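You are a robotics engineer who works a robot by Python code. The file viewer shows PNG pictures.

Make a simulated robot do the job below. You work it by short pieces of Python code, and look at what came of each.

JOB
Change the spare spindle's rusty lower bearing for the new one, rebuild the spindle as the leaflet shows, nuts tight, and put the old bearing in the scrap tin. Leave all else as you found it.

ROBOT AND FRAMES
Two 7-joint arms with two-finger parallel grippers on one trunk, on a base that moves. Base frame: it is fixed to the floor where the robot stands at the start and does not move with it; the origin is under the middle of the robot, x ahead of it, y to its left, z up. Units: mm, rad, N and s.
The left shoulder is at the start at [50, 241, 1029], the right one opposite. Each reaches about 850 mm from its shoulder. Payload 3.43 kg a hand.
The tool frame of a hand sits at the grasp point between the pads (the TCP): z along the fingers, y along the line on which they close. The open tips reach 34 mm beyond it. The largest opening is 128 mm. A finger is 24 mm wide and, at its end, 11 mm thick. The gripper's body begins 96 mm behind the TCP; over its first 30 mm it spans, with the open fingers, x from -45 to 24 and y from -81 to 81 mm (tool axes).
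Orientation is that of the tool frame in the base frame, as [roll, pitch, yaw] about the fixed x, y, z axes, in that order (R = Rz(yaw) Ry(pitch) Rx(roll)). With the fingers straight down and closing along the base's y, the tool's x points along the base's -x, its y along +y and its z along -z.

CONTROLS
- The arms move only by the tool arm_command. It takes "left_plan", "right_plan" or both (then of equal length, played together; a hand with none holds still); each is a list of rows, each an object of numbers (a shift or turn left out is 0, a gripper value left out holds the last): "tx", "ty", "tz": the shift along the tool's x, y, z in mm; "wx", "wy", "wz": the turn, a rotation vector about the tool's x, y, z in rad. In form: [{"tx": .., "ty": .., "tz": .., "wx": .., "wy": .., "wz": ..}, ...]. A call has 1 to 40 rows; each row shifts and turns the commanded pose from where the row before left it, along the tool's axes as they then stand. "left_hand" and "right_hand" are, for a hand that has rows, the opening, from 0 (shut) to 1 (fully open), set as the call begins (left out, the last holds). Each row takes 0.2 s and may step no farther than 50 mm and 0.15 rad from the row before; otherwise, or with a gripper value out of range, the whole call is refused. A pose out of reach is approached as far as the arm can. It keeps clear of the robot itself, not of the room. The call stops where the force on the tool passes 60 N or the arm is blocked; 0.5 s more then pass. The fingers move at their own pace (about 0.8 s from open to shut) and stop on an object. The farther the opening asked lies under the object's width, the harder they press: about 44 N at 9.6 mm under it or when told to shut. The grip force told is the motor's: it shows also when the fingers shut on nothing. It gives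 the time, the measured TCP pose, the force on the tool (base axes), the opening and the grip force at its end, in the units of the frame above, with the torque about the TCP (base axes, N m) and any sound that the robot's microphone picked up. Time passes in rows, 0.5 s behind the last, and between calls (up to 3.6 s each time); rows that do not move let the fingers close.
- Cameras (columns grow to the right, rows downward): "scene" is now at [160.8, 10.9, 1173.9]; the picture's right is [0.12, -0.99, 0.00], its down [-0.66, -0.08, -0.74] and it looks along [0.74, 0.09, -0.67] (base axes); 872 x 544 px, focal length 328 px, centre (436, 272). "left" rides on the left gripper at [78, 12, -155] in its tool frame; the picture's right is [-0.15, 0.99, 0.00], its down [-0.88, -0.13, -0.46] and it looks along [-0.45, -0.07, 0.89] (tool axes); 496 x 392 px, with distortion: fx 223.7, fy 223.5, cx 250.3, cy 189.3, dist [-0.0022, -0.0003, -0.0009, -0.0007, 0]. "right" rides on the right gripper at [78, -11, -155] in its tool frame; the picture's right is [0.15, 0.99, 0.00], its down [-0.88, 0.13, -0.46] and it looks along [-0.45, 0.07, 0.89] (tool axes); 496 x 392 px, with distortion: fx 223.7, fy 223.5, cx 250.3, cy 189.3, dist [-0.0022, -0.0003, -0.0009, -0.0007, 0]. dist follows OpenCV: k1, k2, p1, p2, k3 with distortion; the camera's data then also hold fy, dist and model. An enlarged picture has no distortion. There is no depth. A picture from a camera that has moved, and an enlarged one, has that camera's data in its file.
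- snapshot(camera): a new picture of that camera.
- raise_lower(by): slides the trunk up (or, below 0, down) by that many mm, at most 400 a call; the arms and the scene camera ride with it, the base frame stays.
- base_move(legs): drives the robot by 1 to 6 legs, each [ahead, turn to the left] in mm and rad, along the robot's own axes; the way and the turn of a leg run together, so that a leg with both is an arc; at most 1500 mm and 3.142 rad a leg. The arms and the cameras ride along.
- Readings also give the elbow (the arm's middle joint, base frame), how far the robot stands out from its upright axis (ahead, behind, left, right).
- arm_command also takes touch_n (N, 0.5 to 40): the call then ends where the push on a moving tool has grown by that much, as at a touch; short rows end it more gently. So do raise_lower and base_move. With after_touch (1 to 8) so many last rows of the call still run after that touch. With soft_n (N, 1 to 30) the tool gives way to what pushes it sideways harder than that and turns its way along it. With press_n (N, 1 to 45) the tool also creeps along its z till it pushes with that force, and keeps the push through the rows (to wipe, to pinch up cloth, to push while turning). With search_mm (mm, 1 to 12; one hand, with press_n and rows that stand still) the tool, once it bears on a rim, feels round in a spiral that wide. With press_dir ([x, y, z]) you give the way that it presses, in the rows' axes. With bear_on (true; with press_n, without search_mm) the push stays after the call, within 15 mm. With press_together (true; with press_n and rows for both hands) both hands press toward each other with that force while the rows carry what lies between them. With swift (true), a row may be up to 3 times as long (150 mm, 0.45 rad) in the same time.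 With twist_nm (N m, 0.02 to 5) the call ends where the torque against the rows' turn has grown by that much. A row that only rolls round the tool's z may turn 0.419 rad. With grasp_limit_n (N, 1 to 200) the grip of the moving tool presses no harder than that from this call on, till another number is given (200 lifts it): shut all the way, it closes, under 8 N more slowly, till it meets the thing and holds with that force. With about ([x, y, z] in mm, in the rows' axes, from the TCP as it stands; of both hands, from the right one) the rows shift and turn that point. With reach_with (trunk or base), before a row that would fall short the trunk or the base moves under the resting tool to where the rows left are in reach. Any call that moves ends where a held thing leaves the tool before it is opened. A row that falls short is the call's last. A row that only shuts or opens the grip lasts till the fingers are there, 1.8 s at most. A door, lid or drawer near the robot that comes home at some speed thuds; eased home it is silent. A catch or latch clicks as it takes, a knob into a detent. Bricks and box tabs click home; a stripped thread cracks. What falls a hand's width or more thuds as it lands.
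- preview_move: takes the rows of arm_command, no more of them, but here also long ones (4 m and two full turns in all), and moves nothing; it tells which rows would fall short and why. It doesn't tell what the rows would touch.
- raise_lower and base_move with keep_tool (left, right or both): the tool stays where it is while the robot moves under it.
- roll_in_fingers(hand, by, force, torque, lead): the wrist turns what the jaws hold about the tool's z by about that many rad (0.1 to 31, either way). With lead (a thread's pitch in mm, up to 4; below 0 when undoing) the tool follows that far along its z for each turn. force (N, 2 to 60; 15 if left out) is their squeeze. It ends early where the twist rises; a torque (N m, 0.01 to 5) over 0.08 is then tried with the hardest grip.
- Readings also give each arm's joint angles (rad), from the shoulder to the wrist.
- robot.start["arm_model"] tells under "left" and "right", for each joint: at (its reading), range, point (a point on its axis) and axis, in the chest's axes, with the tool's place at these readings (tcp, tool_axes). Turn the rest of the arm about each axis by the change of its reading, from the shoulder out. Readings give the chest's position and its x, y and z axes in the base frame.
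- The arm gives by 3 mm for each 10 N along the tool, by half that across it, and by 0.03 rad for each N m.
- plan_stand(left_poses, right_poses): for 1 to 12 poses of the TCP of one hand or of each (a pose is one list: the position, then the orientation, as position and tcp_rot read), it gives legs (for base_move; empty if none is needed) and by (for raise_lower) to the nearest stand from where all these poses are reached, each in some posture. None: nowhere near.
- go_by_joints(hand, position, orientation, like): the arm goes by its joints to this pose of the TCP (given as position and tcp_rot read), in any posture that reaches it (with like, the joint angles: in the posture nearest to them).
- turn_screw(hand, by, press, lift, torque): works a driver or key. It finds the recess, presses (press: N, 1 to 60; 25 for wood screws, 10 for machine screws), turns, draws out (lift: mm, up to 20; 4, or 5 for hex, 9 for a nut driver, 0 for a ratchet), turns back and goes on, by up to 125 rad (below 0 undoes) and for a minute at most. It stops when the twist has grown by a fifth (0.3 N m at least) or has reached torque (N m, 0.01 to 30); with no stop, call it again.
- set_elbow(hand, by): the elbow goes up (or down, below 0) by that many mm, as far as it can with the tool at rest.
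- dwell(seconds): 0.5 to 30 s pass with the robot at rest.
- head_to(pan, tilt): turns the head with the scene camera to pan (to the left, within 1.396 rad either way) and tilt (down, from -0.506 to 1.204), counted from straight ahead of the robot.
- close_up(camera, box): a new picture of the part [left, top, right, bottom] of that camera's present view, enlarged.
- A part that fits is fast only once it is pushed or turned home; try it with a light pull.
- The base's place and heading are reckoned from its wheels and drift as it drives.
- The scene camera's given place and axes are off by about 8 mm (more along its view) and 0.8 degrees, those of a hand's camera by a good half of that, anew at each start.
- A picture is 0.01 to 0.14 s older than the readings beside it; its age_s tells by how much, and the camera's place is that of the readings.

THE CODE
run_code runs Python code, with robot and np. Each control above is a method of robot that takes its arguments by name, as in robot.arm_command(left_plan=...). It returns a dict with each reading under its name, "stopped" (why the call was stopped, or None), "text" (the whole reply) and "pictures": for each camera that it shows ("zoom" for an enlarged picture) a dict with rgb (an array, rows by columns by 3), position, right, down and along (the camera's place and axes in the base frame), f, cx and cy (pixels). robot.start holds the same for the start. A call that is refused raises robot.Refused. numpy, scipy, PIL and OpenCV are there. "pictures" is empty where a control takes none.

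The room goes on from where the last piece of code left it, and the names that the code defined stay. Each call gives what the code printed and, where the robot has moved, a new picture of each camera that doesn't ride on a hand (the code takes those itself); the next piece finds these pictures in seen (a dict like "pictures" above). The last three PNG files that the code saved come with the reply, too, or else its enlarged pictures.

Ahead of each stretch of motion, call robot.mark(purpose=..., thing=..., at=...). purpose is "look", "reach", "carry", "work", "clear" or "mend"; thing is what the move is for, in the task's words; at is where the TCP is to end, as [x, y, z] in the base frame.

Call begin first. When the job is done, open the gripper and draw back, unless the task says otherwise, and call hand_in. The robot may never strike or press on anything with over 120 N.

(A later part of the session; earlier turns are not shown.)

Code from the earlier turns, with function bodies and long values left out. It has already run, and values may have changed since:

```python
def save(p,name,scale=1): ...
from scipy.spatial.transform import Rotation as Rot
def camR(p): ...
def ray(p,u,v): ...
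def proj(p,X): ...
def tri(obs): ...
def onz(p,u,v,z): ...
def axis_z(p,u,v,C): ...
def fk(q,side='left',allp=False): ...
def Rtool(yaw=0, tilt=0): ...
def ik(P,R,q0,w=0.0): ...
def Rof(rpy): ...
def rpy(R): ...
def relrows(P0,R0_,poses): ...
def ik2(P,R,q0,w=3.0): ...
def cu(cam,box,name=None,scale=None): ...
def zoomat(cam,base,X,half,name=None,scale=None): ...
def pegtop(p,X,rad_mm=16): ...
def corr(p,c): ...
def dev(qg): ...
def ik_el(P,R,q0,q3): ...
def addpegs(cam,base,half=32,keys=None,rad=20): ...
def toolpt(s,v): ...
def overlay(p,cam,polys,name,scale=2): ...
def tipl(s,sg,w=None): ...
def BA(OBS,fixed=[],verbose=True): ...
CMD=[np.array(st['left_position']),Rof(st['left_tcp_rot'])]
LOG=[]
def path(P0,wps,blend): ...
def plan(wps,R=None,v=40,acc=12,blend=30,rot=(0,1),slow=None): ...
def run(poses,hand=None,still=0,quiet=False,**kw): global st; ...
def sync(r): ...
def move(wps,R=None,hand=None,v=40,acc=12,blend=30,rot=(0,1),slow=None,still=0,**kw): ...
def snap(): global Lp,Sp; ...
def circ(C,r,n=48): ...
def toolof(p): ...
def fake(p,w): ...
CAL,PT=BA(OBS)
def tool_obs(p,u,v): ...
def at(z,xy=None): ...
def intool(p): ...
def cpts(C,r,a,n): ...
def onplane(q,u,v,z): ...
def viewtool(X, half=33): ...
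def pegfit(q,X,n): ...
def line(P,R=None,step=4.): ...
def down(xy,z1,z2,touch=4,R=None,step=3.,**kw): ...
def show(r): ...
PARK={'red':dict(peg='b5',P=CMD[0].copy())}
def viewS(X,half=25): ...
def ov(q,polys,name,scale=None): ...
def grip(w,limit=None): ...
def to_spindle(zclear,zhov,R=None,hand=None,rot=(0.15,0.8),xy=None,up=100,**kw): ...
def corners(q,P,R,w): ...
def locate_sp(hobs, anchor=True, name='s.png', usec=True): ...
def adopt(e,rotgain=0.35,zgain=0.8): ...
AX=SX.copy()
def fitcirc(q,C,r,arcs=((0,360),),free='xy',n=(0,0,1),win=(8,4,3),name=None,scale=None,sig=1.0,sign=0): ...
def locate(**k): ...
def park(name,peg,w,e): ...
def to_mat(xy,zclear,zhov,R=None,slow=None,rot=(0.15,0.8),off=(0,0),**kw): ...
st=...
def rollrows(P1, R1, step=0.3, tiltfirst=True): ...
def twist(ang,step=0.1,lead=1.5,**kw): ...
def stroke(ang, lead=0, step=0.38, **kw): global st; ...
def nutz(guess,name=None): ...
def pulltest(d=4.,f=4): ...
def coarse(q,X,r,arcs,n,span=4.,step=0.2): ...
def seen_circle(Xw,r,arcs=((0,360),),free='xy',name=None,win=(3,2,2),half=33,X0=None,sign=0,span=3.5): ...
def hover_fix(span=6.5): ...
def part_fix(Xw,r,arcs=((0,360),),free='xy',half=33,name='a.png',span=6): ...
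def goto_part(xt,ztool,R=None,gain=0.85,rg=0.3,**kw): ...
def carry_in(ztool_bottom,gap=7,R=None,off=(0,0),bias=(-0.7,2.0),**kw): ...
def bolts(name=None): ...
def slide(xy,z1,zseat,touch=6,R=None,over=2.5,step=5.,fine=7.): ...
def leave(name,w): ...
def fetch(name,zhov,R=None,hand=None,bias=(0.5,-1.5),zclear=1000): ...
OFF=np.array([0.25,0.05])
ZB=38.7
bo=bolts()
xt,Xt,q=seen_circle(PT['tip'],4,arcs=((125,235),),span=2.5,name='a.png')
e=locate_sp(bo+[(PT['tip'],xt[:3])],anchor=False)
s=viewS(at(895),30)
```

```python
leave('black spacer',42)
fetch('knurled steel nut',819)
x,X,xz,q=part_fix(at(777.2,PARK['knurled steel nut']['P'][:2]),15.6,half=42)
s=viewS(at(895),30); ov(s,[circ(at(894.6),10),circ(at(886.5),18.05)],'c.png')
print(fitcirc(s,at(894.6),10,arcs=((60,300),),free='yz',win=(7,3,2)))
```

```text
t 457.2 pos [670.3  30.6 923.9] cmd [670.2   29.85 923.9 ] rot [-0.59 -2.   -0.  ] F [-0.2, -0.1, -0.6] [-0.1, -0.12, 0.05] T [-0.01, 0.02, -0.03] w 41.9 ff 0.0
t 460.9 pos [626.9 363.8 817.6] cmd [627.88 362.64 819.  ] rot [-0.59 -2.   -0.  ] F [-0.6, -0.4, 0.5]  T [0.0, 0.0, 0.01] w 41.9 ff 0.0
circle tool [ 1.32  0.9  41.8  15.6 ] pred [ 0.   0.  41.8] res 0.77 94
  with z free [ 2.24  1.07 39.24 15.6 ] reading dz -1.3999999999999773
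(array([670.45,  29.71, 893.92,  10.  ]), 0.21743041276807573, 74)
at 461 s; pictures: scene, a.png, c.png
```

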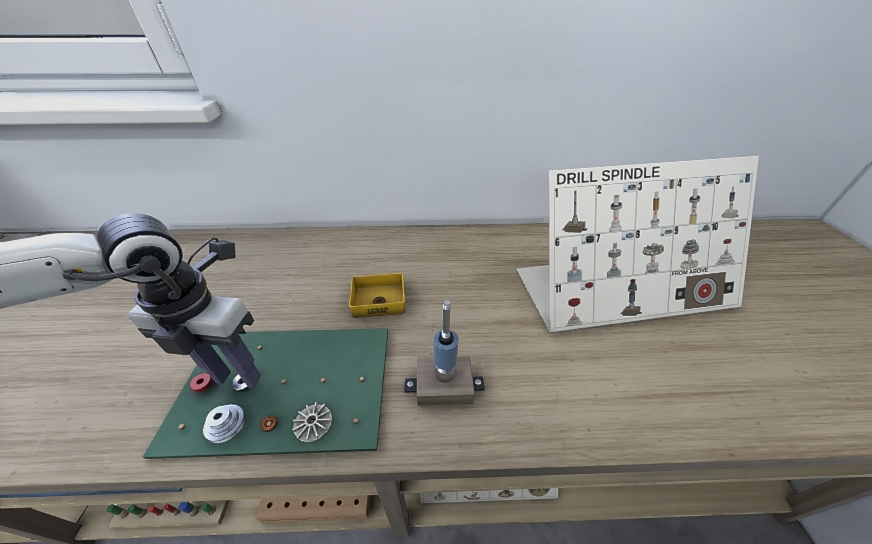

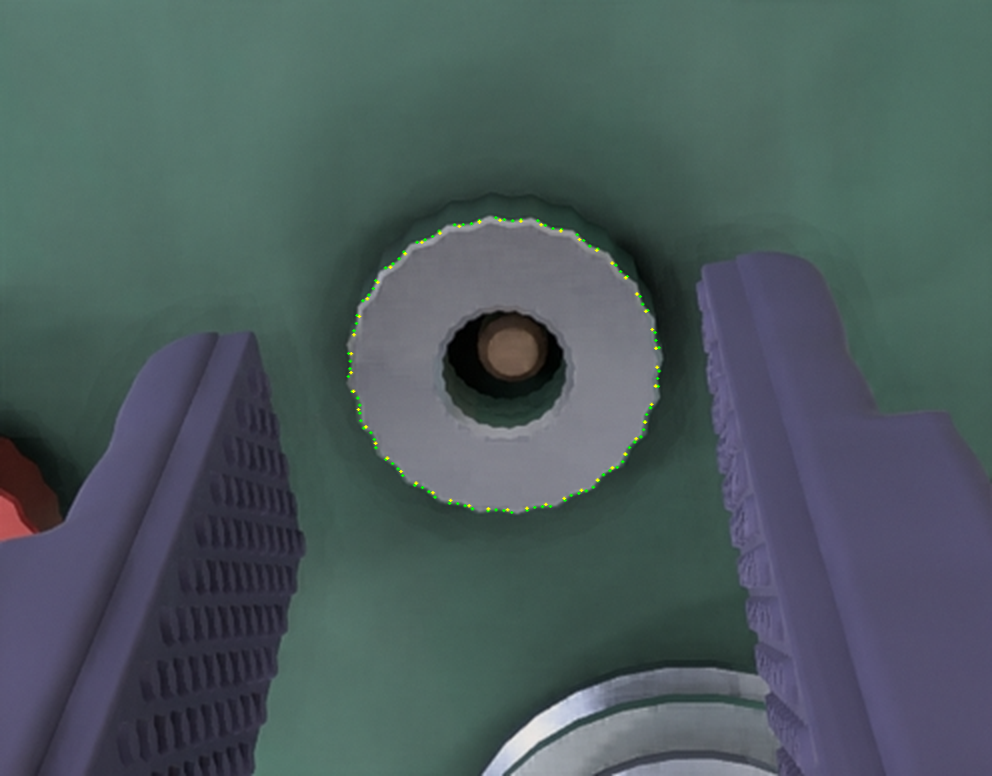

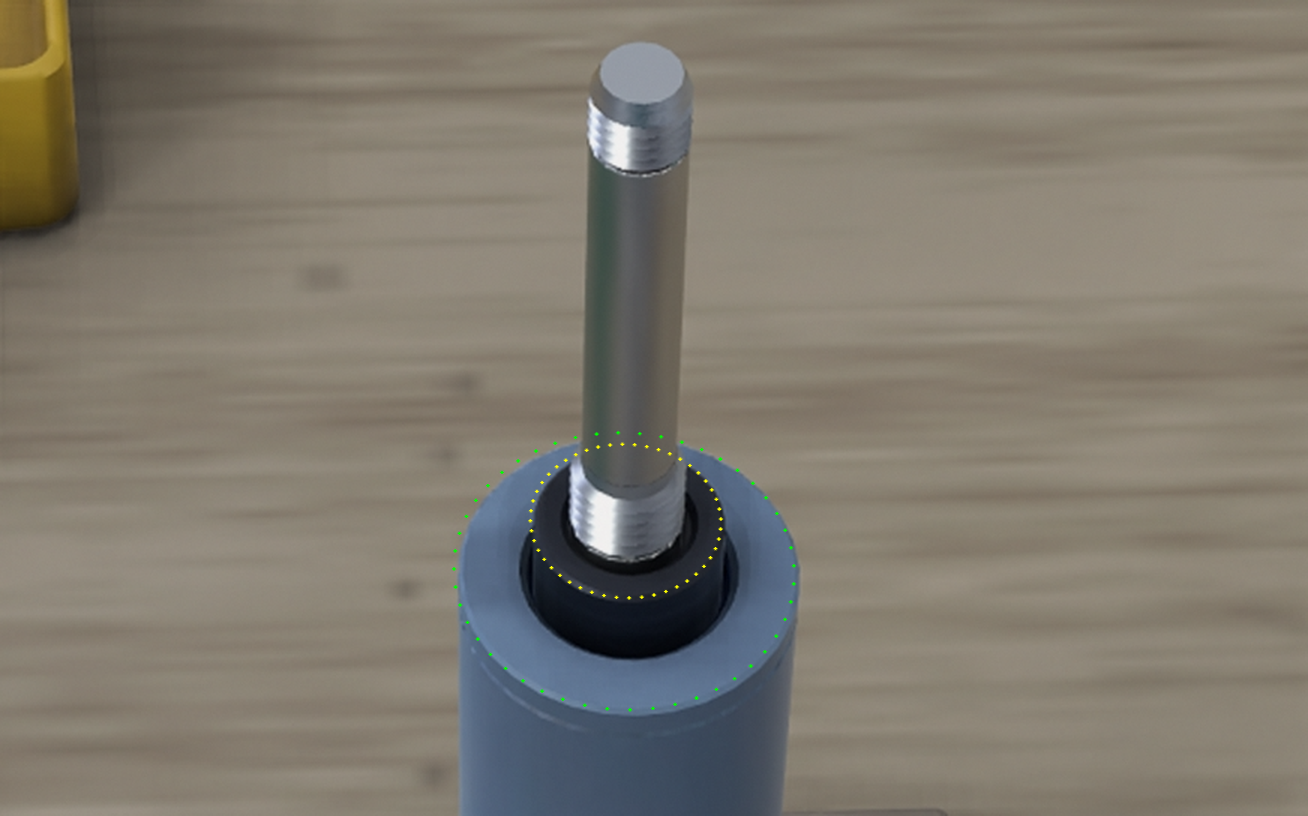

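```python
goto_part([1.8,1.0,40.4],25.2)
grip(0,22)
x,X,xz,q=part_fix(CMD[0]+CMD[1]@[0,0,25.2],15.6,arcs=((-55,55),(125,235)),half=42,span=3)
print(fitcirc(q,x,6.9,free='xyr',win=(5,3,2),name='b.png'))
```

```text
t 461.8 pos [627.5 361.5 801.9] cmd [628.92 363.29 803.8 ] rot [-0.59 -2.   -0.  ] F [0.3, 0.7, 0.5]  T [-0.03, 0.01, 0.0] w 41.9 ff 0.1
t 463.0 pos [627.6 361.5 801.9] cmd [628.92 363.29 803.8 ] rot [-0.59 -2.   -0.  ] F [0.5, 0.4, 0.2] [-0.19, 0.25, 0.02] T [0.01, -0.02, 0.02] w 30.7 ff 21.1
circle tool [ 0.29 -0.02 25.2  15.6 ] pred [ 0.   0.  25.2] res 0.51 69
  with z free [ 0.73  0.01 24.09 15.6 ] reading dz -1.9010703796536745
(array([ 0.25, -0.06, 25.2 ,  6.26]), 0.2418411612927647, 120)
at 463 s; pictures: scene, a.png, b.png
```

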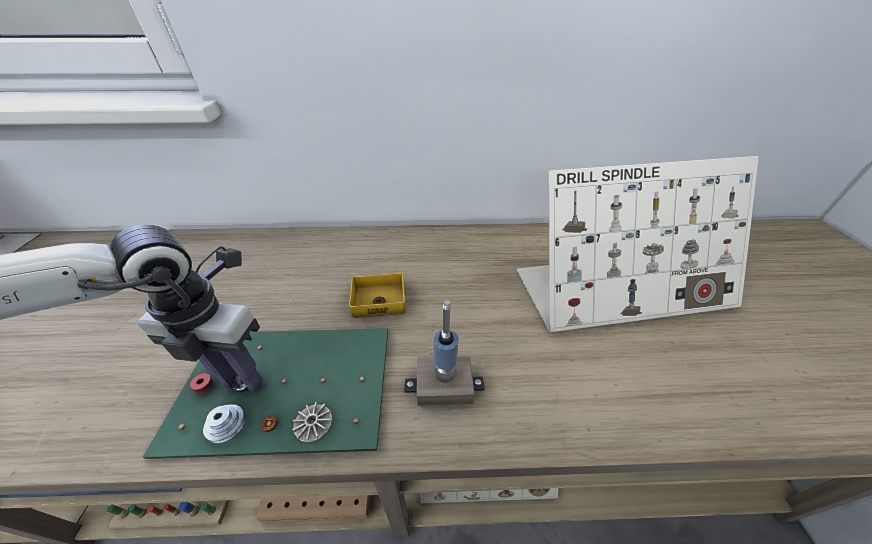

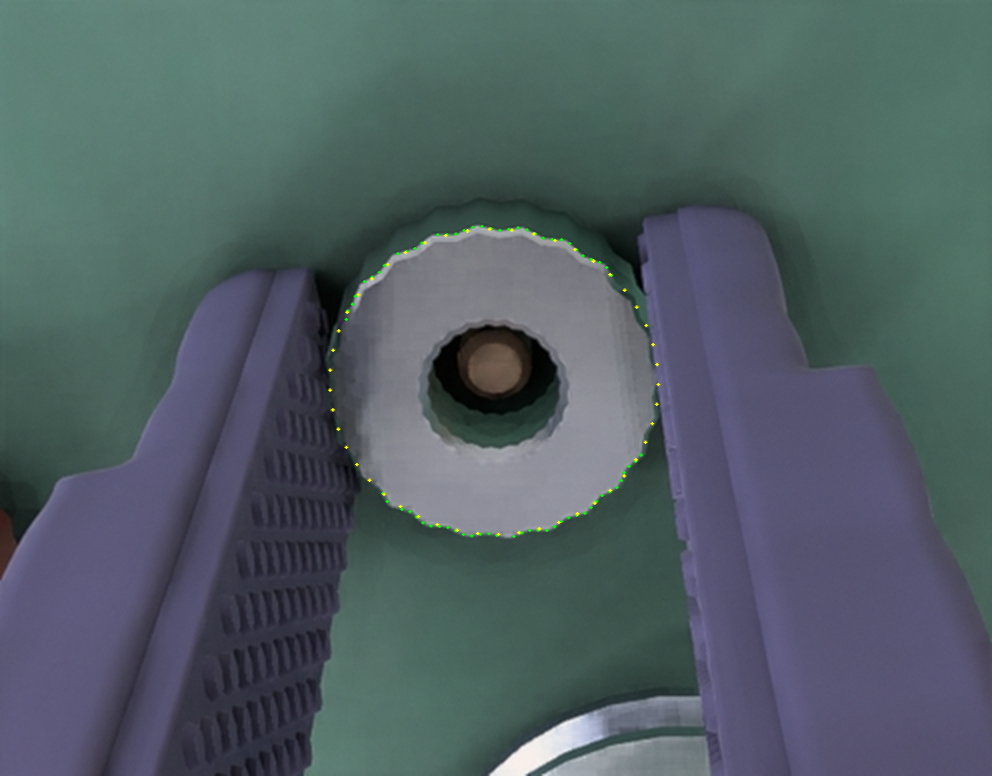

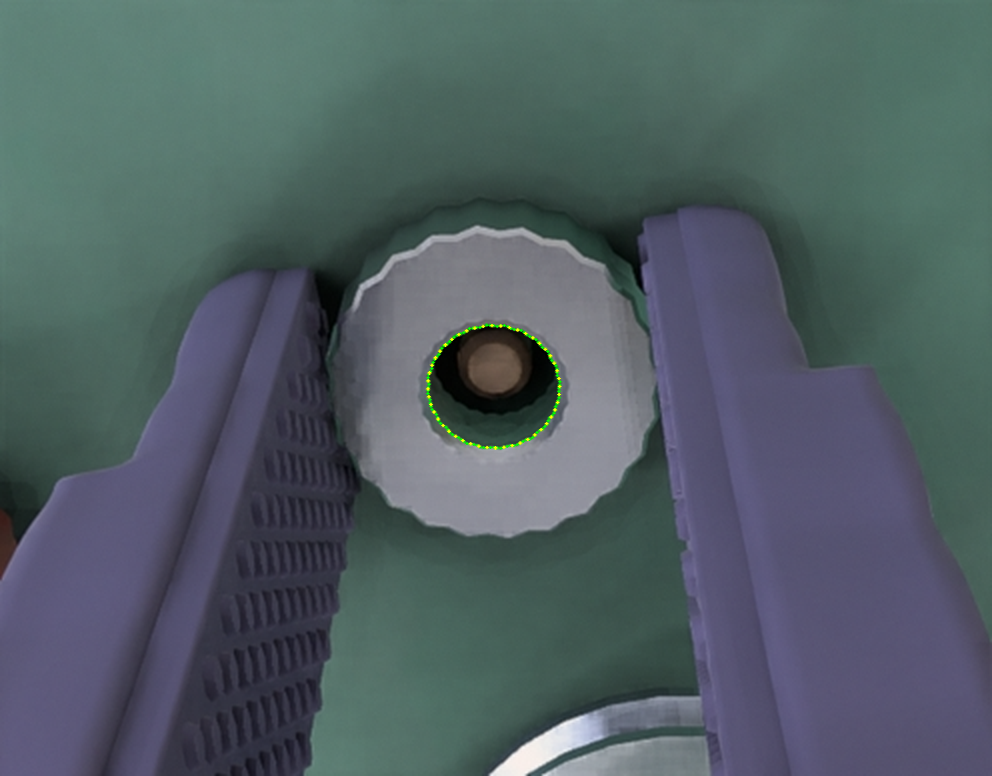

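```python
OFF=np.array([0.35,0.05]); ZB=34.5
robot.mark(purpose='carry',thing='knurled steel nut',at=at(936.5).tolist())
carry_in(ZB,gap=7,off=OFF,bias=(-0.3,1.5))
snap(); bo=bolts(); e=locate_sp(bo,anchor=False)
xt,Xt,q=seen_circle(PT['tip'],4,arcs=((125,235),),span=2.5,name='a.png')
x,X,xz,q=part_fix(CMD[0]+CMD[1]@[0,0,25.0],15.6,arcs=((-55,55),(125,235)),half=42,span=3,name='b.png')
```

```text
t 466.4 pos [ 667.8   29.4 1003. ] cmd [ 669.8    31.55 1004.3 ] rot [ 2.59 -1.   -1.  ] F [0.3, -0.3, -0.2]  T [-0.03, 0.0, 0.01] w 30.7 ff 21.2
boltL [ -9.17 -57.41 238.19   4.49] pred [ -8.74 -56.63 238.19] 0.27 120
boltR [  8.02  56.47 238.19   4.35] pred [  8.55  56.71 238.19] 0.25 120
tip err [-0.42 -0.95 -2.24] res [-0.38  0.33  0.24 -0.53 -0.25 -0.18 -0.07 -0.59]
circle tool [ 0.28 -1.16 41.5   4.  ] pred [ 0.35 -0.05 41.5 ] res 0.25 36
circle tool [-0.12 -0.1  25.   15.6 ] pred [ 0. -0. 25.] res 0.70 66
  with z free [-0.72 -0.23 26.42 15.6 ] reading dz -1.2999999999999545
at 466 s; pictures: scene, s.png, a.png, b.png
```

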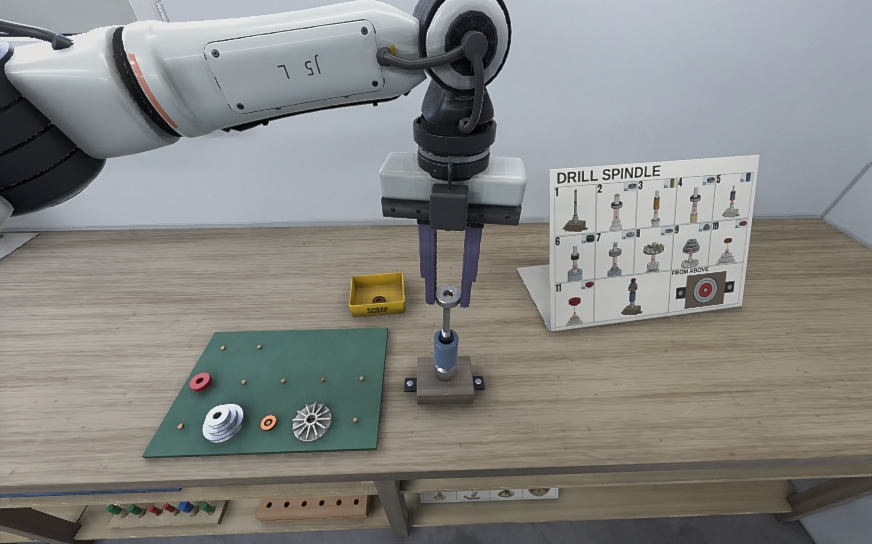

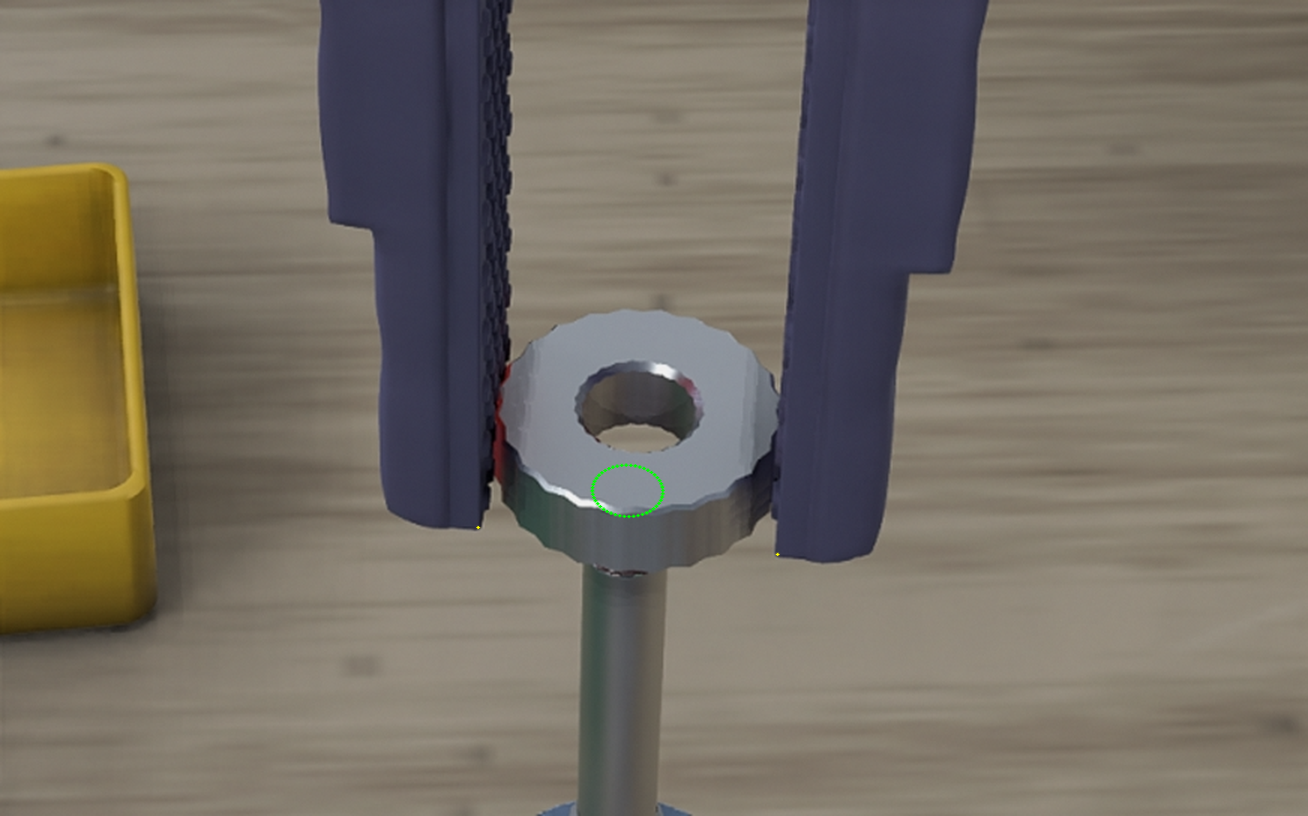

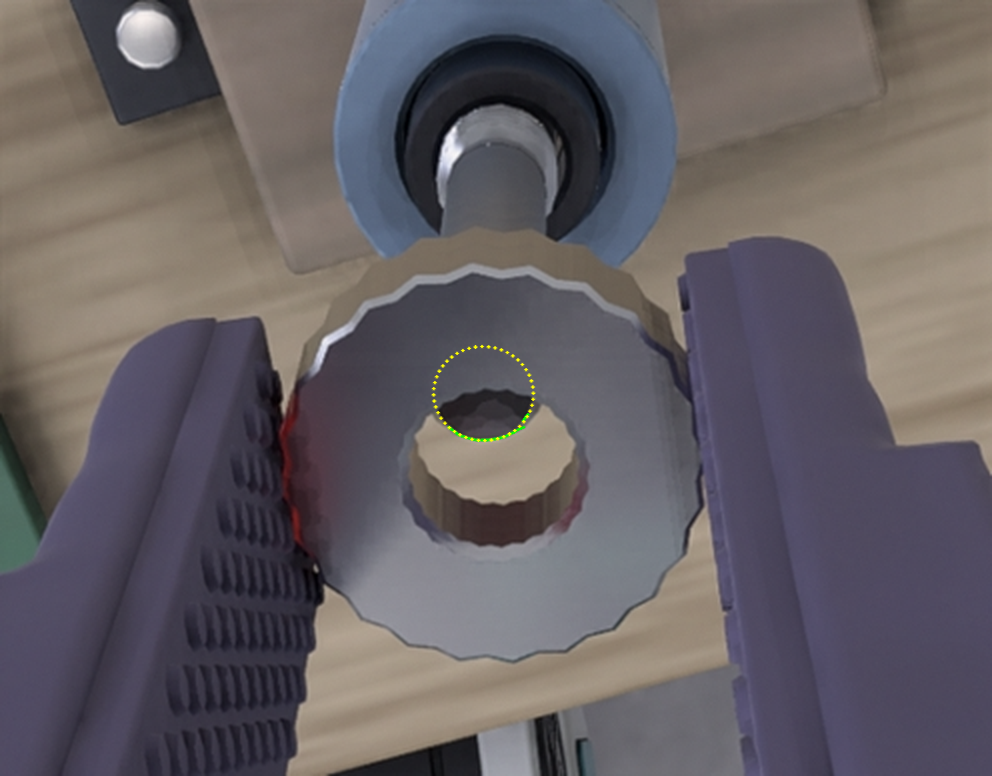

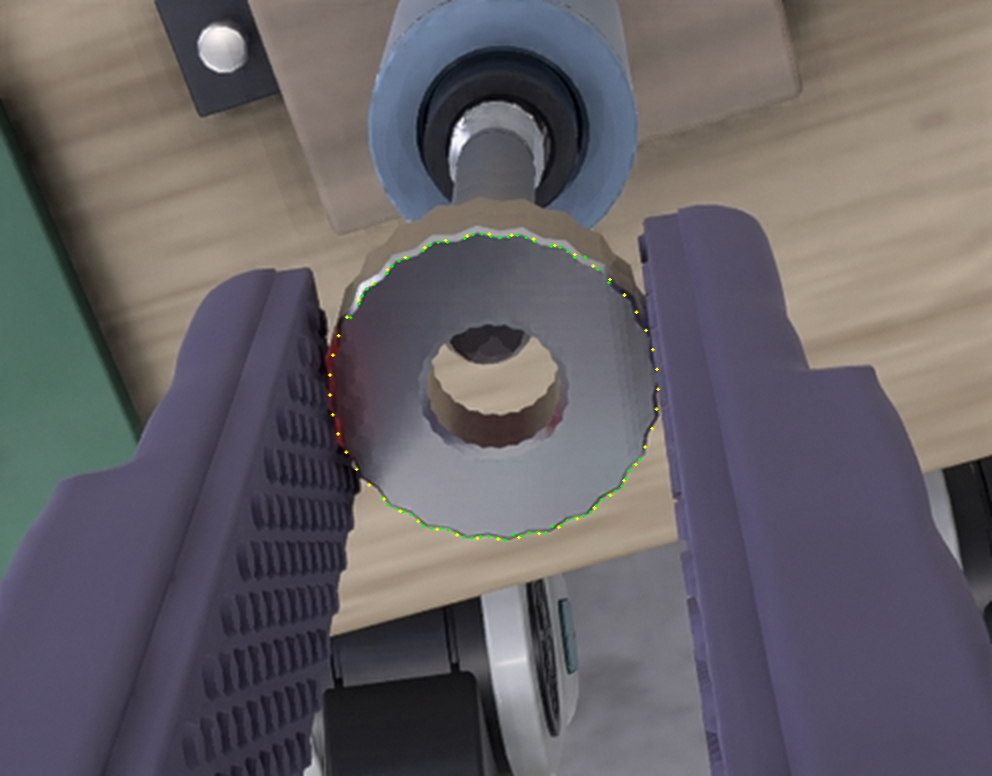

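```python
e=locate_sp(bo+[(PT['tip'],xt[:3])],anchor=False)
adopt(e*0.92,0.3,0.9); OFF=np.array([0.25,0.05])
slide(AX-OFF+[0,-0.1],999.5,936.5,touch=5,over=3.5)
snap(); nutz(912,'a.png'); hover_fix(3)
s=viewS(at(905),30); save(s,'c.png',1.5)
```

```text
tip err [-0.64 -0.94 -1.99] res [-0.15  0.18 -0.01 -0.56  0.2   0.21 -0.34 -0.19  0.38 -0.36]
t 471.1 pos [670.4  30.  936.7] cmd [670.2   29.95 936.7 ] rot [-0.59 -1.   -0.  ] F [-0.3, -0.7, -0.8]  T [-0.03, 0.02, -0.02] w 30.7 ff 21.2
    ["stopped in row 20 (left hand): the force on the tool changed by as much as was asked; the commanded pose now lies on the row's line, as far along as the tool got"]
nut bottom z 901.61 tip [670.45  30.06 962.74] 0.21584594571117316 0.6442581035478496
circle tool [  0.26  -0.21 -26.1    4.  ] pred [  0.25  -0.15 -26.1 ] res 0.25 115
anchor [ 0.   -0.04 -0.07] 0.01 120
tip err [-0.11  0.   -0.25] res [ 0.2  -0.   -0.75  0.68  1.4  -0.67]
at 471 s; pictures: scene, a.png, s.png, c.png
```

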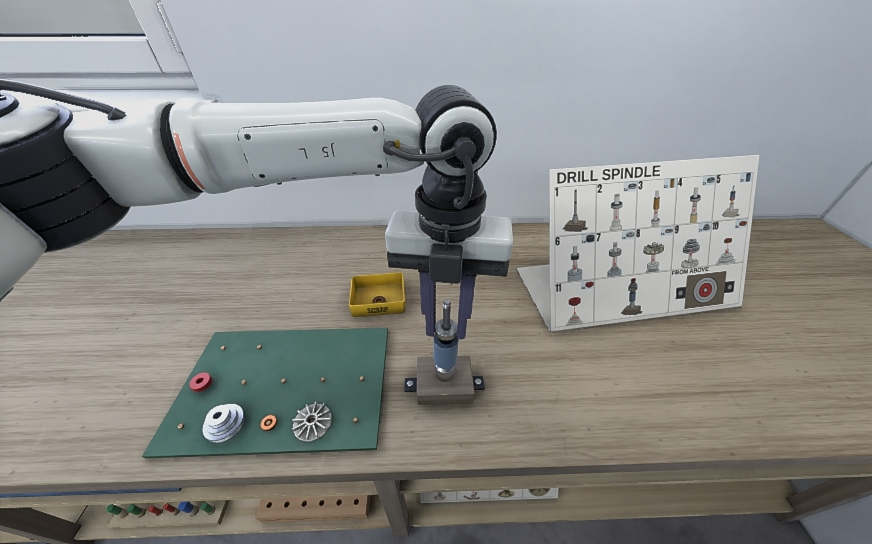

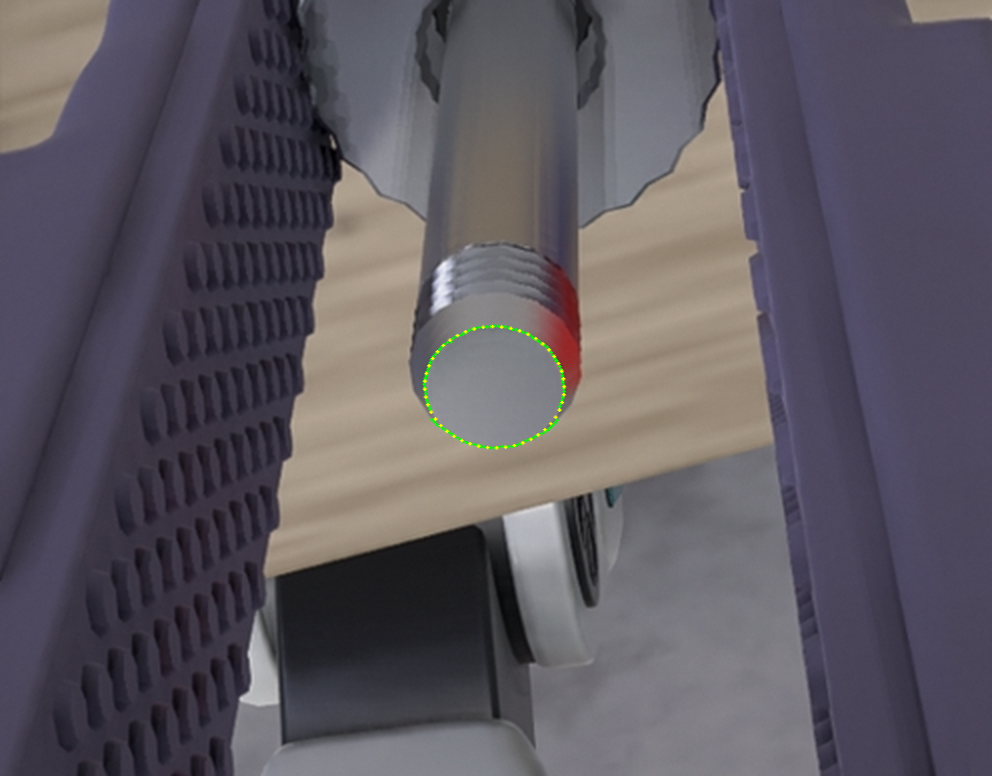

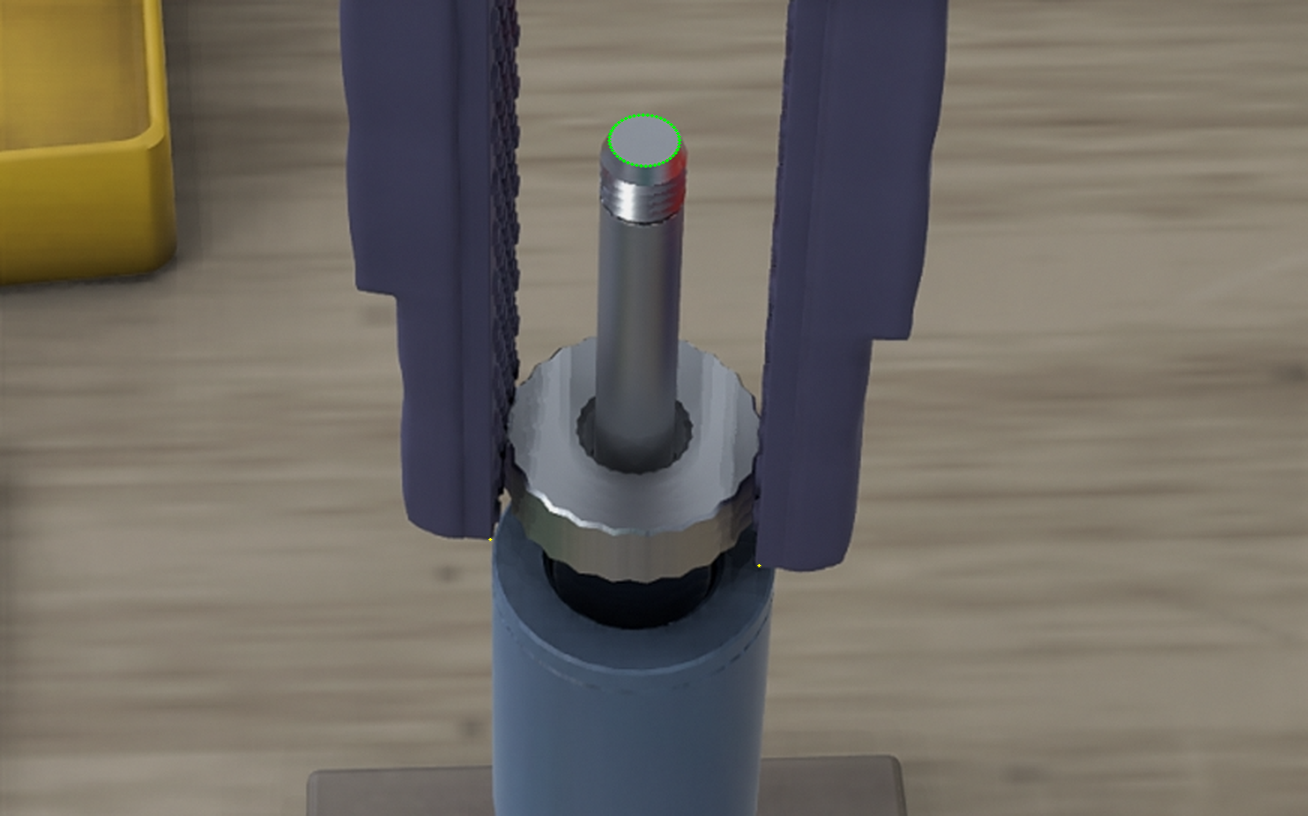

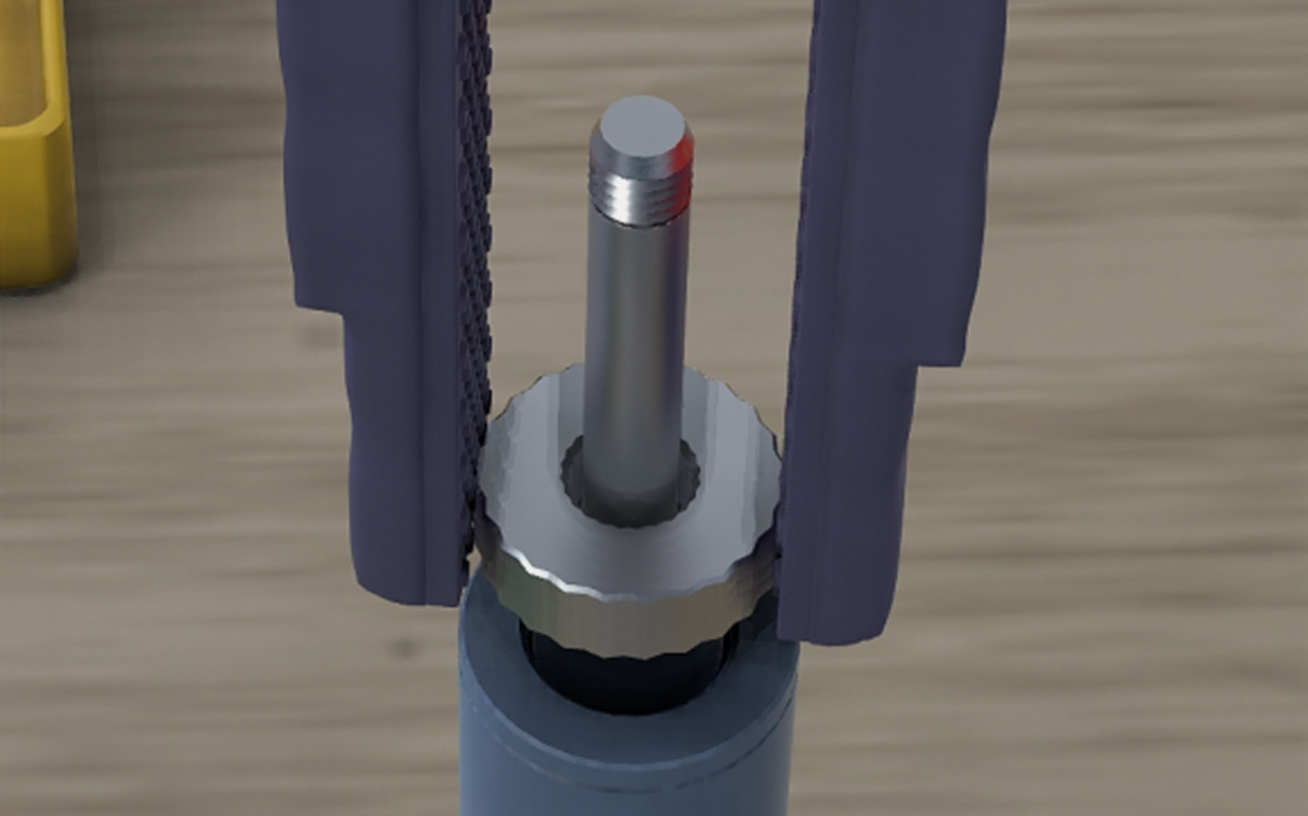

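```python
def stroke(ang,lead=0,step=0.38,push=0.,**kw):
    # eased roll about the tool's z, following the thread; push: extra mm along z over the first rows
    n=int(np.ceil(abs(ang)/step))+1; w=np.ones(n); w[0]=w[-1]=0.5; c=np.cumsum(w)/w.sum()*ang
    P0=CMD[0].copy(); R0=CMD[1].copy(); zs=lead*c/6.2832+push*np.minimum(1,(np.arange(n)+1)/2)
    rows=[dict(tz=float(z),wz=float(d)) if abs(z)>1e-9 else dict(wz=float(d)) for d,z in zip(np.diff(np.r_[0,c]),np.diff(np.r_[0,zs]))]
    rows+=[dict(tx=0.)]*kw.pop('still',0)
    global st
    r=robot.arm_command(left_plan=rows,**kw); st=r; CMD[0],CMD[1]=P0+R0[:,2]*zs[-1],R0@Rot.from_euler('z',ang).as_matrix()
    if r['stopped']:
        import re; k=int(re.search(r'row (\d+)',r['stopped']).group(1)); g=c[min(k,n)-1]
        Rg=R0@Rot.from_euler('z',g).as_matrix(); g+=Rot.from_matrix(Rg.T@Rof(r['left_tcp_rot'])).as_rotvec()[2]
        CMD[1]=R0@Rot.from_euler('z',g).as_matrix(); CMD[0]=P0+R0[:,2]*(lead*g/6.2832+push*min(1,k/2)); print('turned',g)
    LOG.append({k:v for k,v in r.items() if k!='pictures'}); show(r); return r
robot.mark(purpose='work',thing='knurled steel nut',at=at(931).tolist())
r=stroke(3.4,1.75,step=0.25,push=1.2,twist_nm=0.25)
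snap(); nutz(911,'a.png')
```

```text
t 474.5 pos [671.1  31.3 935.5] cmd [670.2   29.95 934.55] rot [-2.51  0.66  1.81] F [0.4, -1.2, 2.8]  T [-0.05, 0.01, 0.02] w 30.7 ff 21.2
nut bottom z 900.60 tip [670.45  30.05 962.73] 0.006159382573253024 0.970038222876578
at 475 s; pictures: scene, a.png
```

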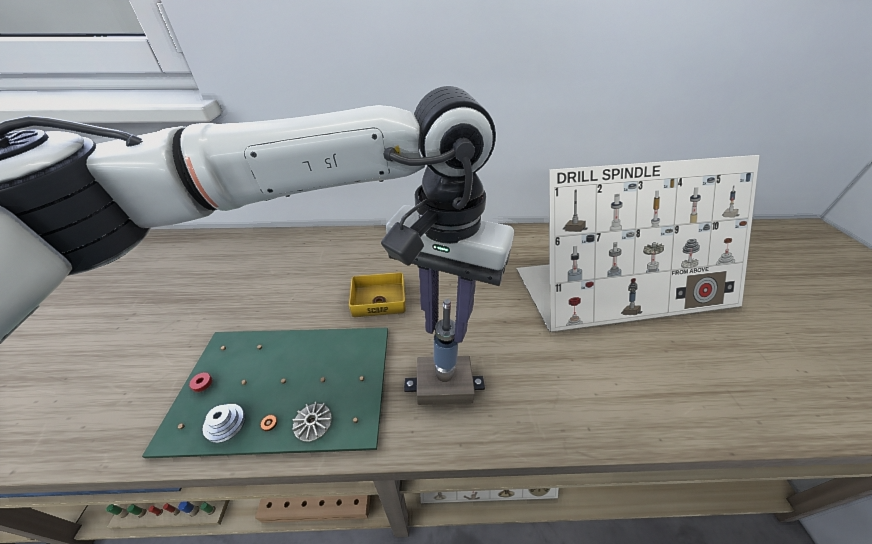

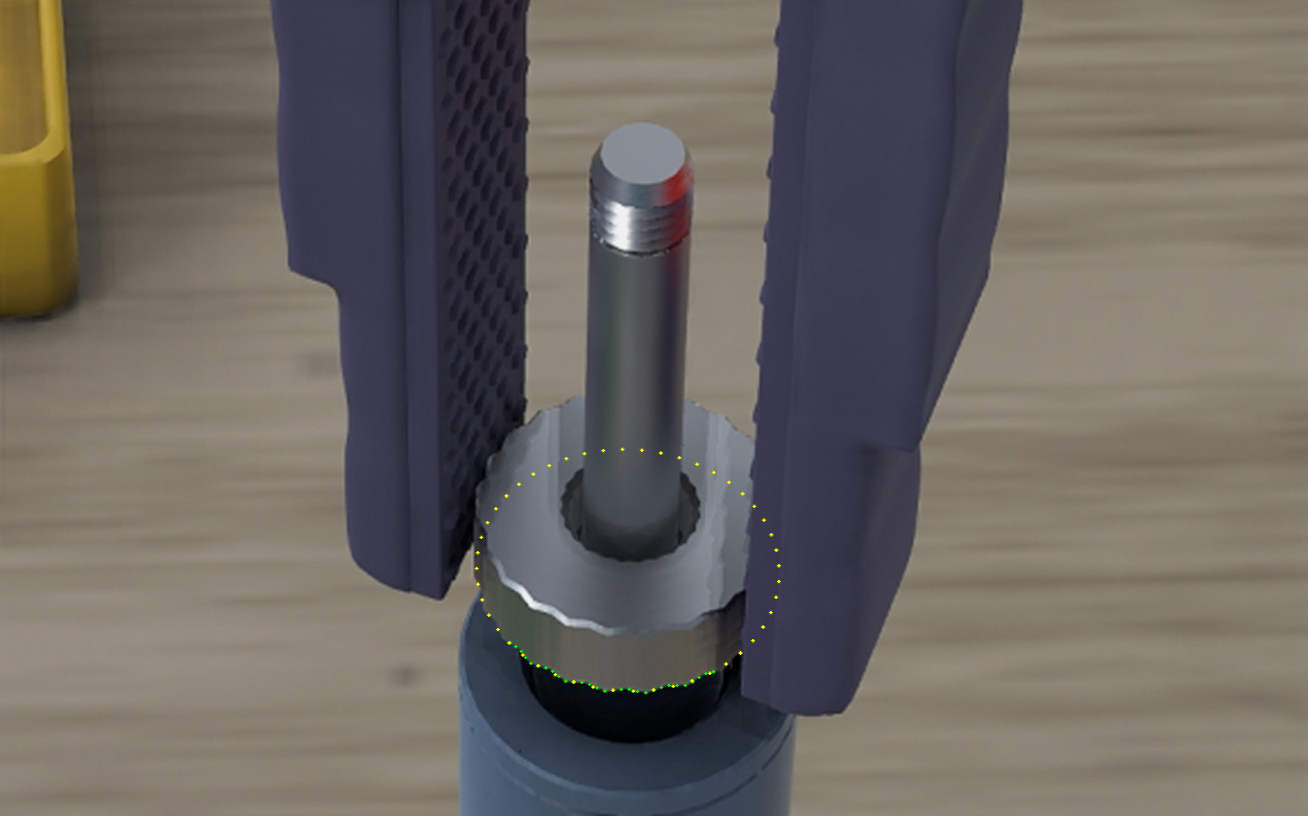

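```python
zn=900.6
for i in range(3):
    grip(41); stroke(-4.7); grip(0,22)
    r=stroke(4.7,1.75,twist_nm=0.2)
    snap(); zn=nutz(zn+10-1.3,'a.png')
    if r['stopped'] or abs(r['left_force'][2])>12: break
```

```text
t 475.4 pos [670.   30.3 934.8] cmd [670.2   29.95 934.55] rot [-1.54  0.41  1.81] F [-0.4, -0.3, 0.2] [-0.08, -0.46, 1.74] T [0.04, 0.01, 0.0] w 40.5 ff 0.0
t 478.6 pos [670.3  30.8 934.5] cmd [670.2   29.95 934.55] rot [-0.69 -2.5   6.  ] F [-0.5, 0.3, 0.6]  T [-0.04, 0.0, -0.01] w 40.5 ff 0.0
t 479.5 pos [670.3  30.8 934.5] cmd [670.2   29.95 934.55] rot [-0.69 -2.5   6.  ] F [-0.2, 0.2, -0.5] [-0.19, 0.11, 0.1] T [0.03, 0.0, -0.05] w 31.0 ff 19.6
t 482.9 pos [669.9  31.2 933.7] cmd [670.2   29.95 933.24] rot [-4.18  2.15 -5.18] F [-1.8, -0.7, -0.5]  T [-0.02, 0.0, 0.0] w 30.8 ff 19.7
nut bottom z 899.42 tip [670.45  30.14 962.85] 0.24635136994713375 0.696643741470626
t 483.6 pos [668.8  32.5 932.7] cmd [670.2   29.95 933.24] rot [-3.68  4.07  4.82] F [0.5, -0.1, 0.1] [-1.19, -0.76, 0.35] T [0.0, 0.0, 0.0] w 41.0 ff 0.1
t 486.8 pos [670.6  30.1 932.6] cmd [670.2   29.95 933.24] rot [ 1.51 -2.07  4.  ] F [-0.1, 1.0, 0.4]  T [-0.02, 0.0, -0.01] w 41.0 ff 0.1
t 487.9 pos [670.8  30.  932.6] cmd [670.2   29.95 933.24] rot [ 1.51 -2.07  4.  ] F [0.2, -0.4, -1.1] [0.12, -0.17, -0.11] T [0.01, 0.02, -0.02] w 30.9 ff 19.4
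t 491.1 pos [669.   30.7 932.4] cmd [670.2   29.95 931.93] rot [-5.66  0.45  2.81] F [0.9, -2.8, 0.6]  T [-0.01, 0.0, 0.04] w 30.9 ff 19.4
nut bottom z 898.05 tip [670.45  30.13 962.85] 0.004795560744615962 0.9959988571683082
t 491.8 pos [669.8  31.4 931.1] cmd [670.2   29.95 931.93] rot [-6.12  2.65  0.82] F [0.6, -0.4, 0.2] [0.51, -1.4, -0.08] T [0.02, 0.0, 0.03] w 40.3 ff 0.0
t 495.0 pos [670.   31.3 931.9] cmd [670.2   29.95 931.93] rot [-6.74 -1.87  3.01] F [-0.1, -0.3, -0.7]  T [0.02, 0.01, 0.01] w 40.3 ff 0.0
t 495.9 pos [670.   31.4 932. ] cmd [670.2   29.95 931.93] rot [-6.74 -1.87  5.01] F [0.2, 1.0, -0.2] [-0.13, -0.24, -0.08] T [0.01, 0.02, 0.01] w 30.4 ff 19.2
t 499.1 pos [669.6  30.9 930.8] cmd [670.2   29.95 930.63] rot [-5.46 -2.7   1.81] F [-1.5, -2.2, 2.6]  T [-0.04, 0.14, 0.07] w 30.4 ff 19.3
nut bottom z 896.73 tip [670.45  30.13 962.72] 0.24304885108385044 0.8751207952098427
at 499 s; pictures: scene, a.png
```

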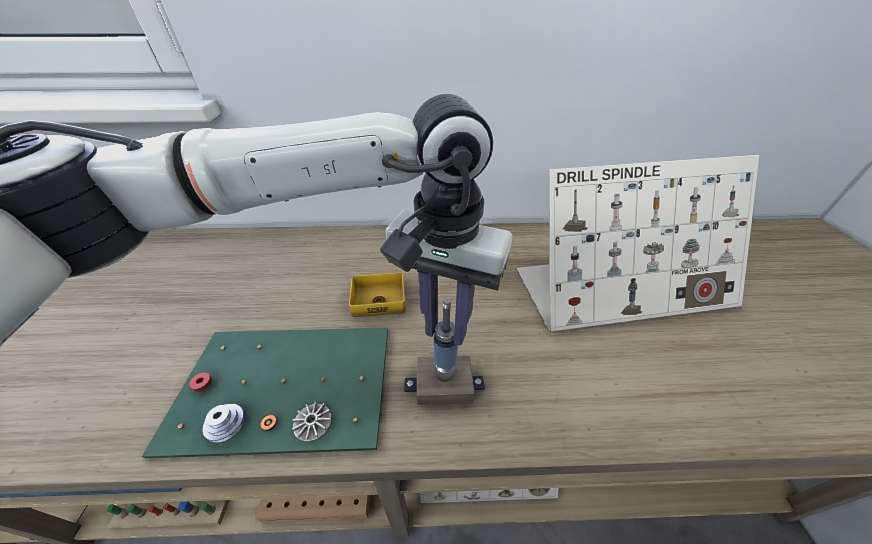

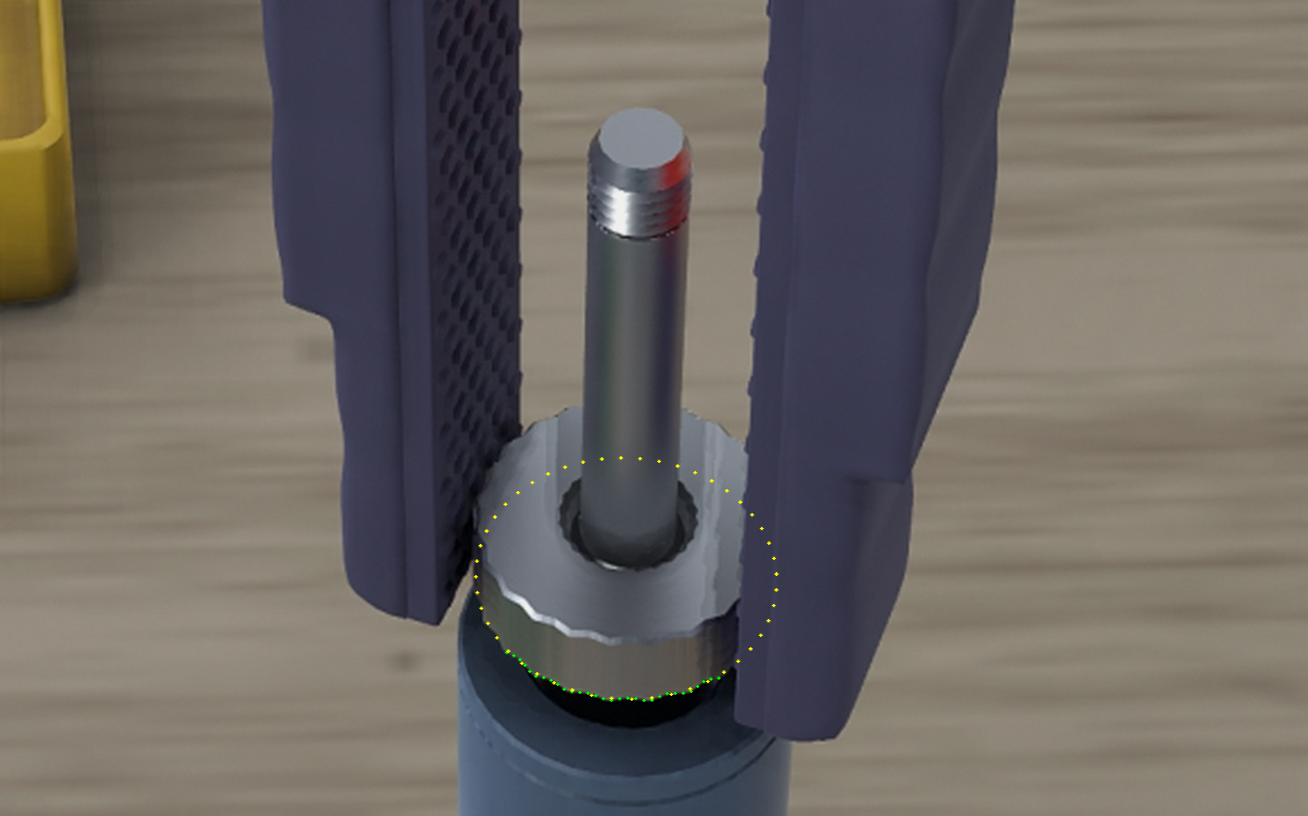

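```python
def tighten(steps,lead,**kw):
    P0=CMD[0].copy(); R0=CMD[1].copy(); c=np.cumsum(steps)
    rows=[dict(tz=float(lead*d/6.2832),wz=float(d)) for d in steps]
    global st
    r=robot.arm_command(left_plan=rows,**kw); st=r; g=c[-1]
    if r['stopped']:
        import re; k=int(re.search(r'row (\d+)',r['stopped']).group(1)); g=c[min(k,len(c))-1]
        Rg=R0@Rot.from_euler('z',g).as_matrix(); g+=Rot.from_matrix(Rg.T@Rof(r['left_tcp_rot'])).as_rotvec()[2]; print('turned',g)
    CMD[1]=R0@Rot.from_euler('z',g).as_matrix(); CMD[0]=P0+R0[:,2]*lead*g/6.2832
    LOG.append({k:v for k,v in r.items() if k!='pictures'}); show(r); return r
grip(41); stroke(-4.7); grip(0,200)
snap(); q0=viewtool([0,0,24],42); save(q0,'b.png')
r=tighten([0.12,0.2,0.2,0.2,0.15,0.1]+[0.07]*34,1.75,twist_nm=0.6)
snap(); zn=nutz(906.2,'a.png'); q1=viewtool([0,0,24],42); save(q1,'c.png'); print(r['text'])
```

```text
t 500.1 pos [670.1  31.8 929.2] cmd [670.2   29.95 930.63] rot [ 3.47 -0.92  0.81] F [-0.1, 0.0, 0.4] [-0.61, -0.85, 0.96] T [0.01, -0.01, -0.01] w 40.5 ff 0.1
t 503.3 pos [669.2  31.6 929.1] cmd [670.2   29.95 930.63] rot [ 1.94 -4.26  4.99] F [-0.7, -1.2, 0.5]  T [0.0, 0.0, -0.05] w 40.5 ff 0.2
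t 504.1 pos [669.3  31.7 929.1] cmd [670.2   29.95 930.63] rot [ 1.94 -4.26  2.99] F [-0.1, 0.2, 0.5] [-0.22, -0.15, 0.05] T [0.03, 0.0, -0.01] w 30.4 ff 44.2
t 516.8 pos [669.5  31.5 928.8] cmd [670.2   29.95 929.69] rot [-2.41  1.88 22.  ] F [0.2, -0.5, 0.3]  T [-0.03, -0.01, 0.52] w 30.6 ff 44.6
nut bottom z 896.24 tip [670.45  30.12 962.79] 0.1980168266945869 0.992346050335695
time: 516.8
left_position: [669.5, 31.5, 928.8]
left_tcp_rot: [3.141, -0.003, -2.028]
left_force: [0.2, -0.5, 0.3]
left_ft_torque: [-0.03, -0.01, 0.52]
left_width: 30.6
left_finger_force: 44.6
left_joint angles: [1.632, 0.288, -1.539, 1.543, -1.511, 1.62, -0.77]
left_elbow: [558.4, 311.3, 1151.6]
right_position: [503.9, -66.1, 1303.7]
right_tcp_rot: [3.141, -0.001, -3.141]
right_force: [-0.6, 0.2, 0.4]
right_ft_torque: [-0.02, -0.02, 0.02]
right_width: 127.9
right_finger_force: 0.1
right_joint angles: [2.669, 0.29, -1.681, 1.306, -0.559, 2.002, -1.946]
right_elbow: [395.9, -309.6, 1401.3]
left joints allow a turn about the tool's z of: [2.094, -3.84]
trunk travel left (down, up): [-301.0, 100.0]
robot x, y, heading: [205.6, 4.6, 0.003]
stands out: [533.0, 280.0, 367.0, 375.0]
chest position: [206.5, 0.5, 1131.5]
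chest axes: [[1.0, 0.0009, 0.0], [-0.0009, 1.0, 0.0], [0.0, 0.0, 1.0]]
head pan, tilt: [0.12, 0.731]
at 517 s; pictures: scene, b.png, a.png, c.png
```

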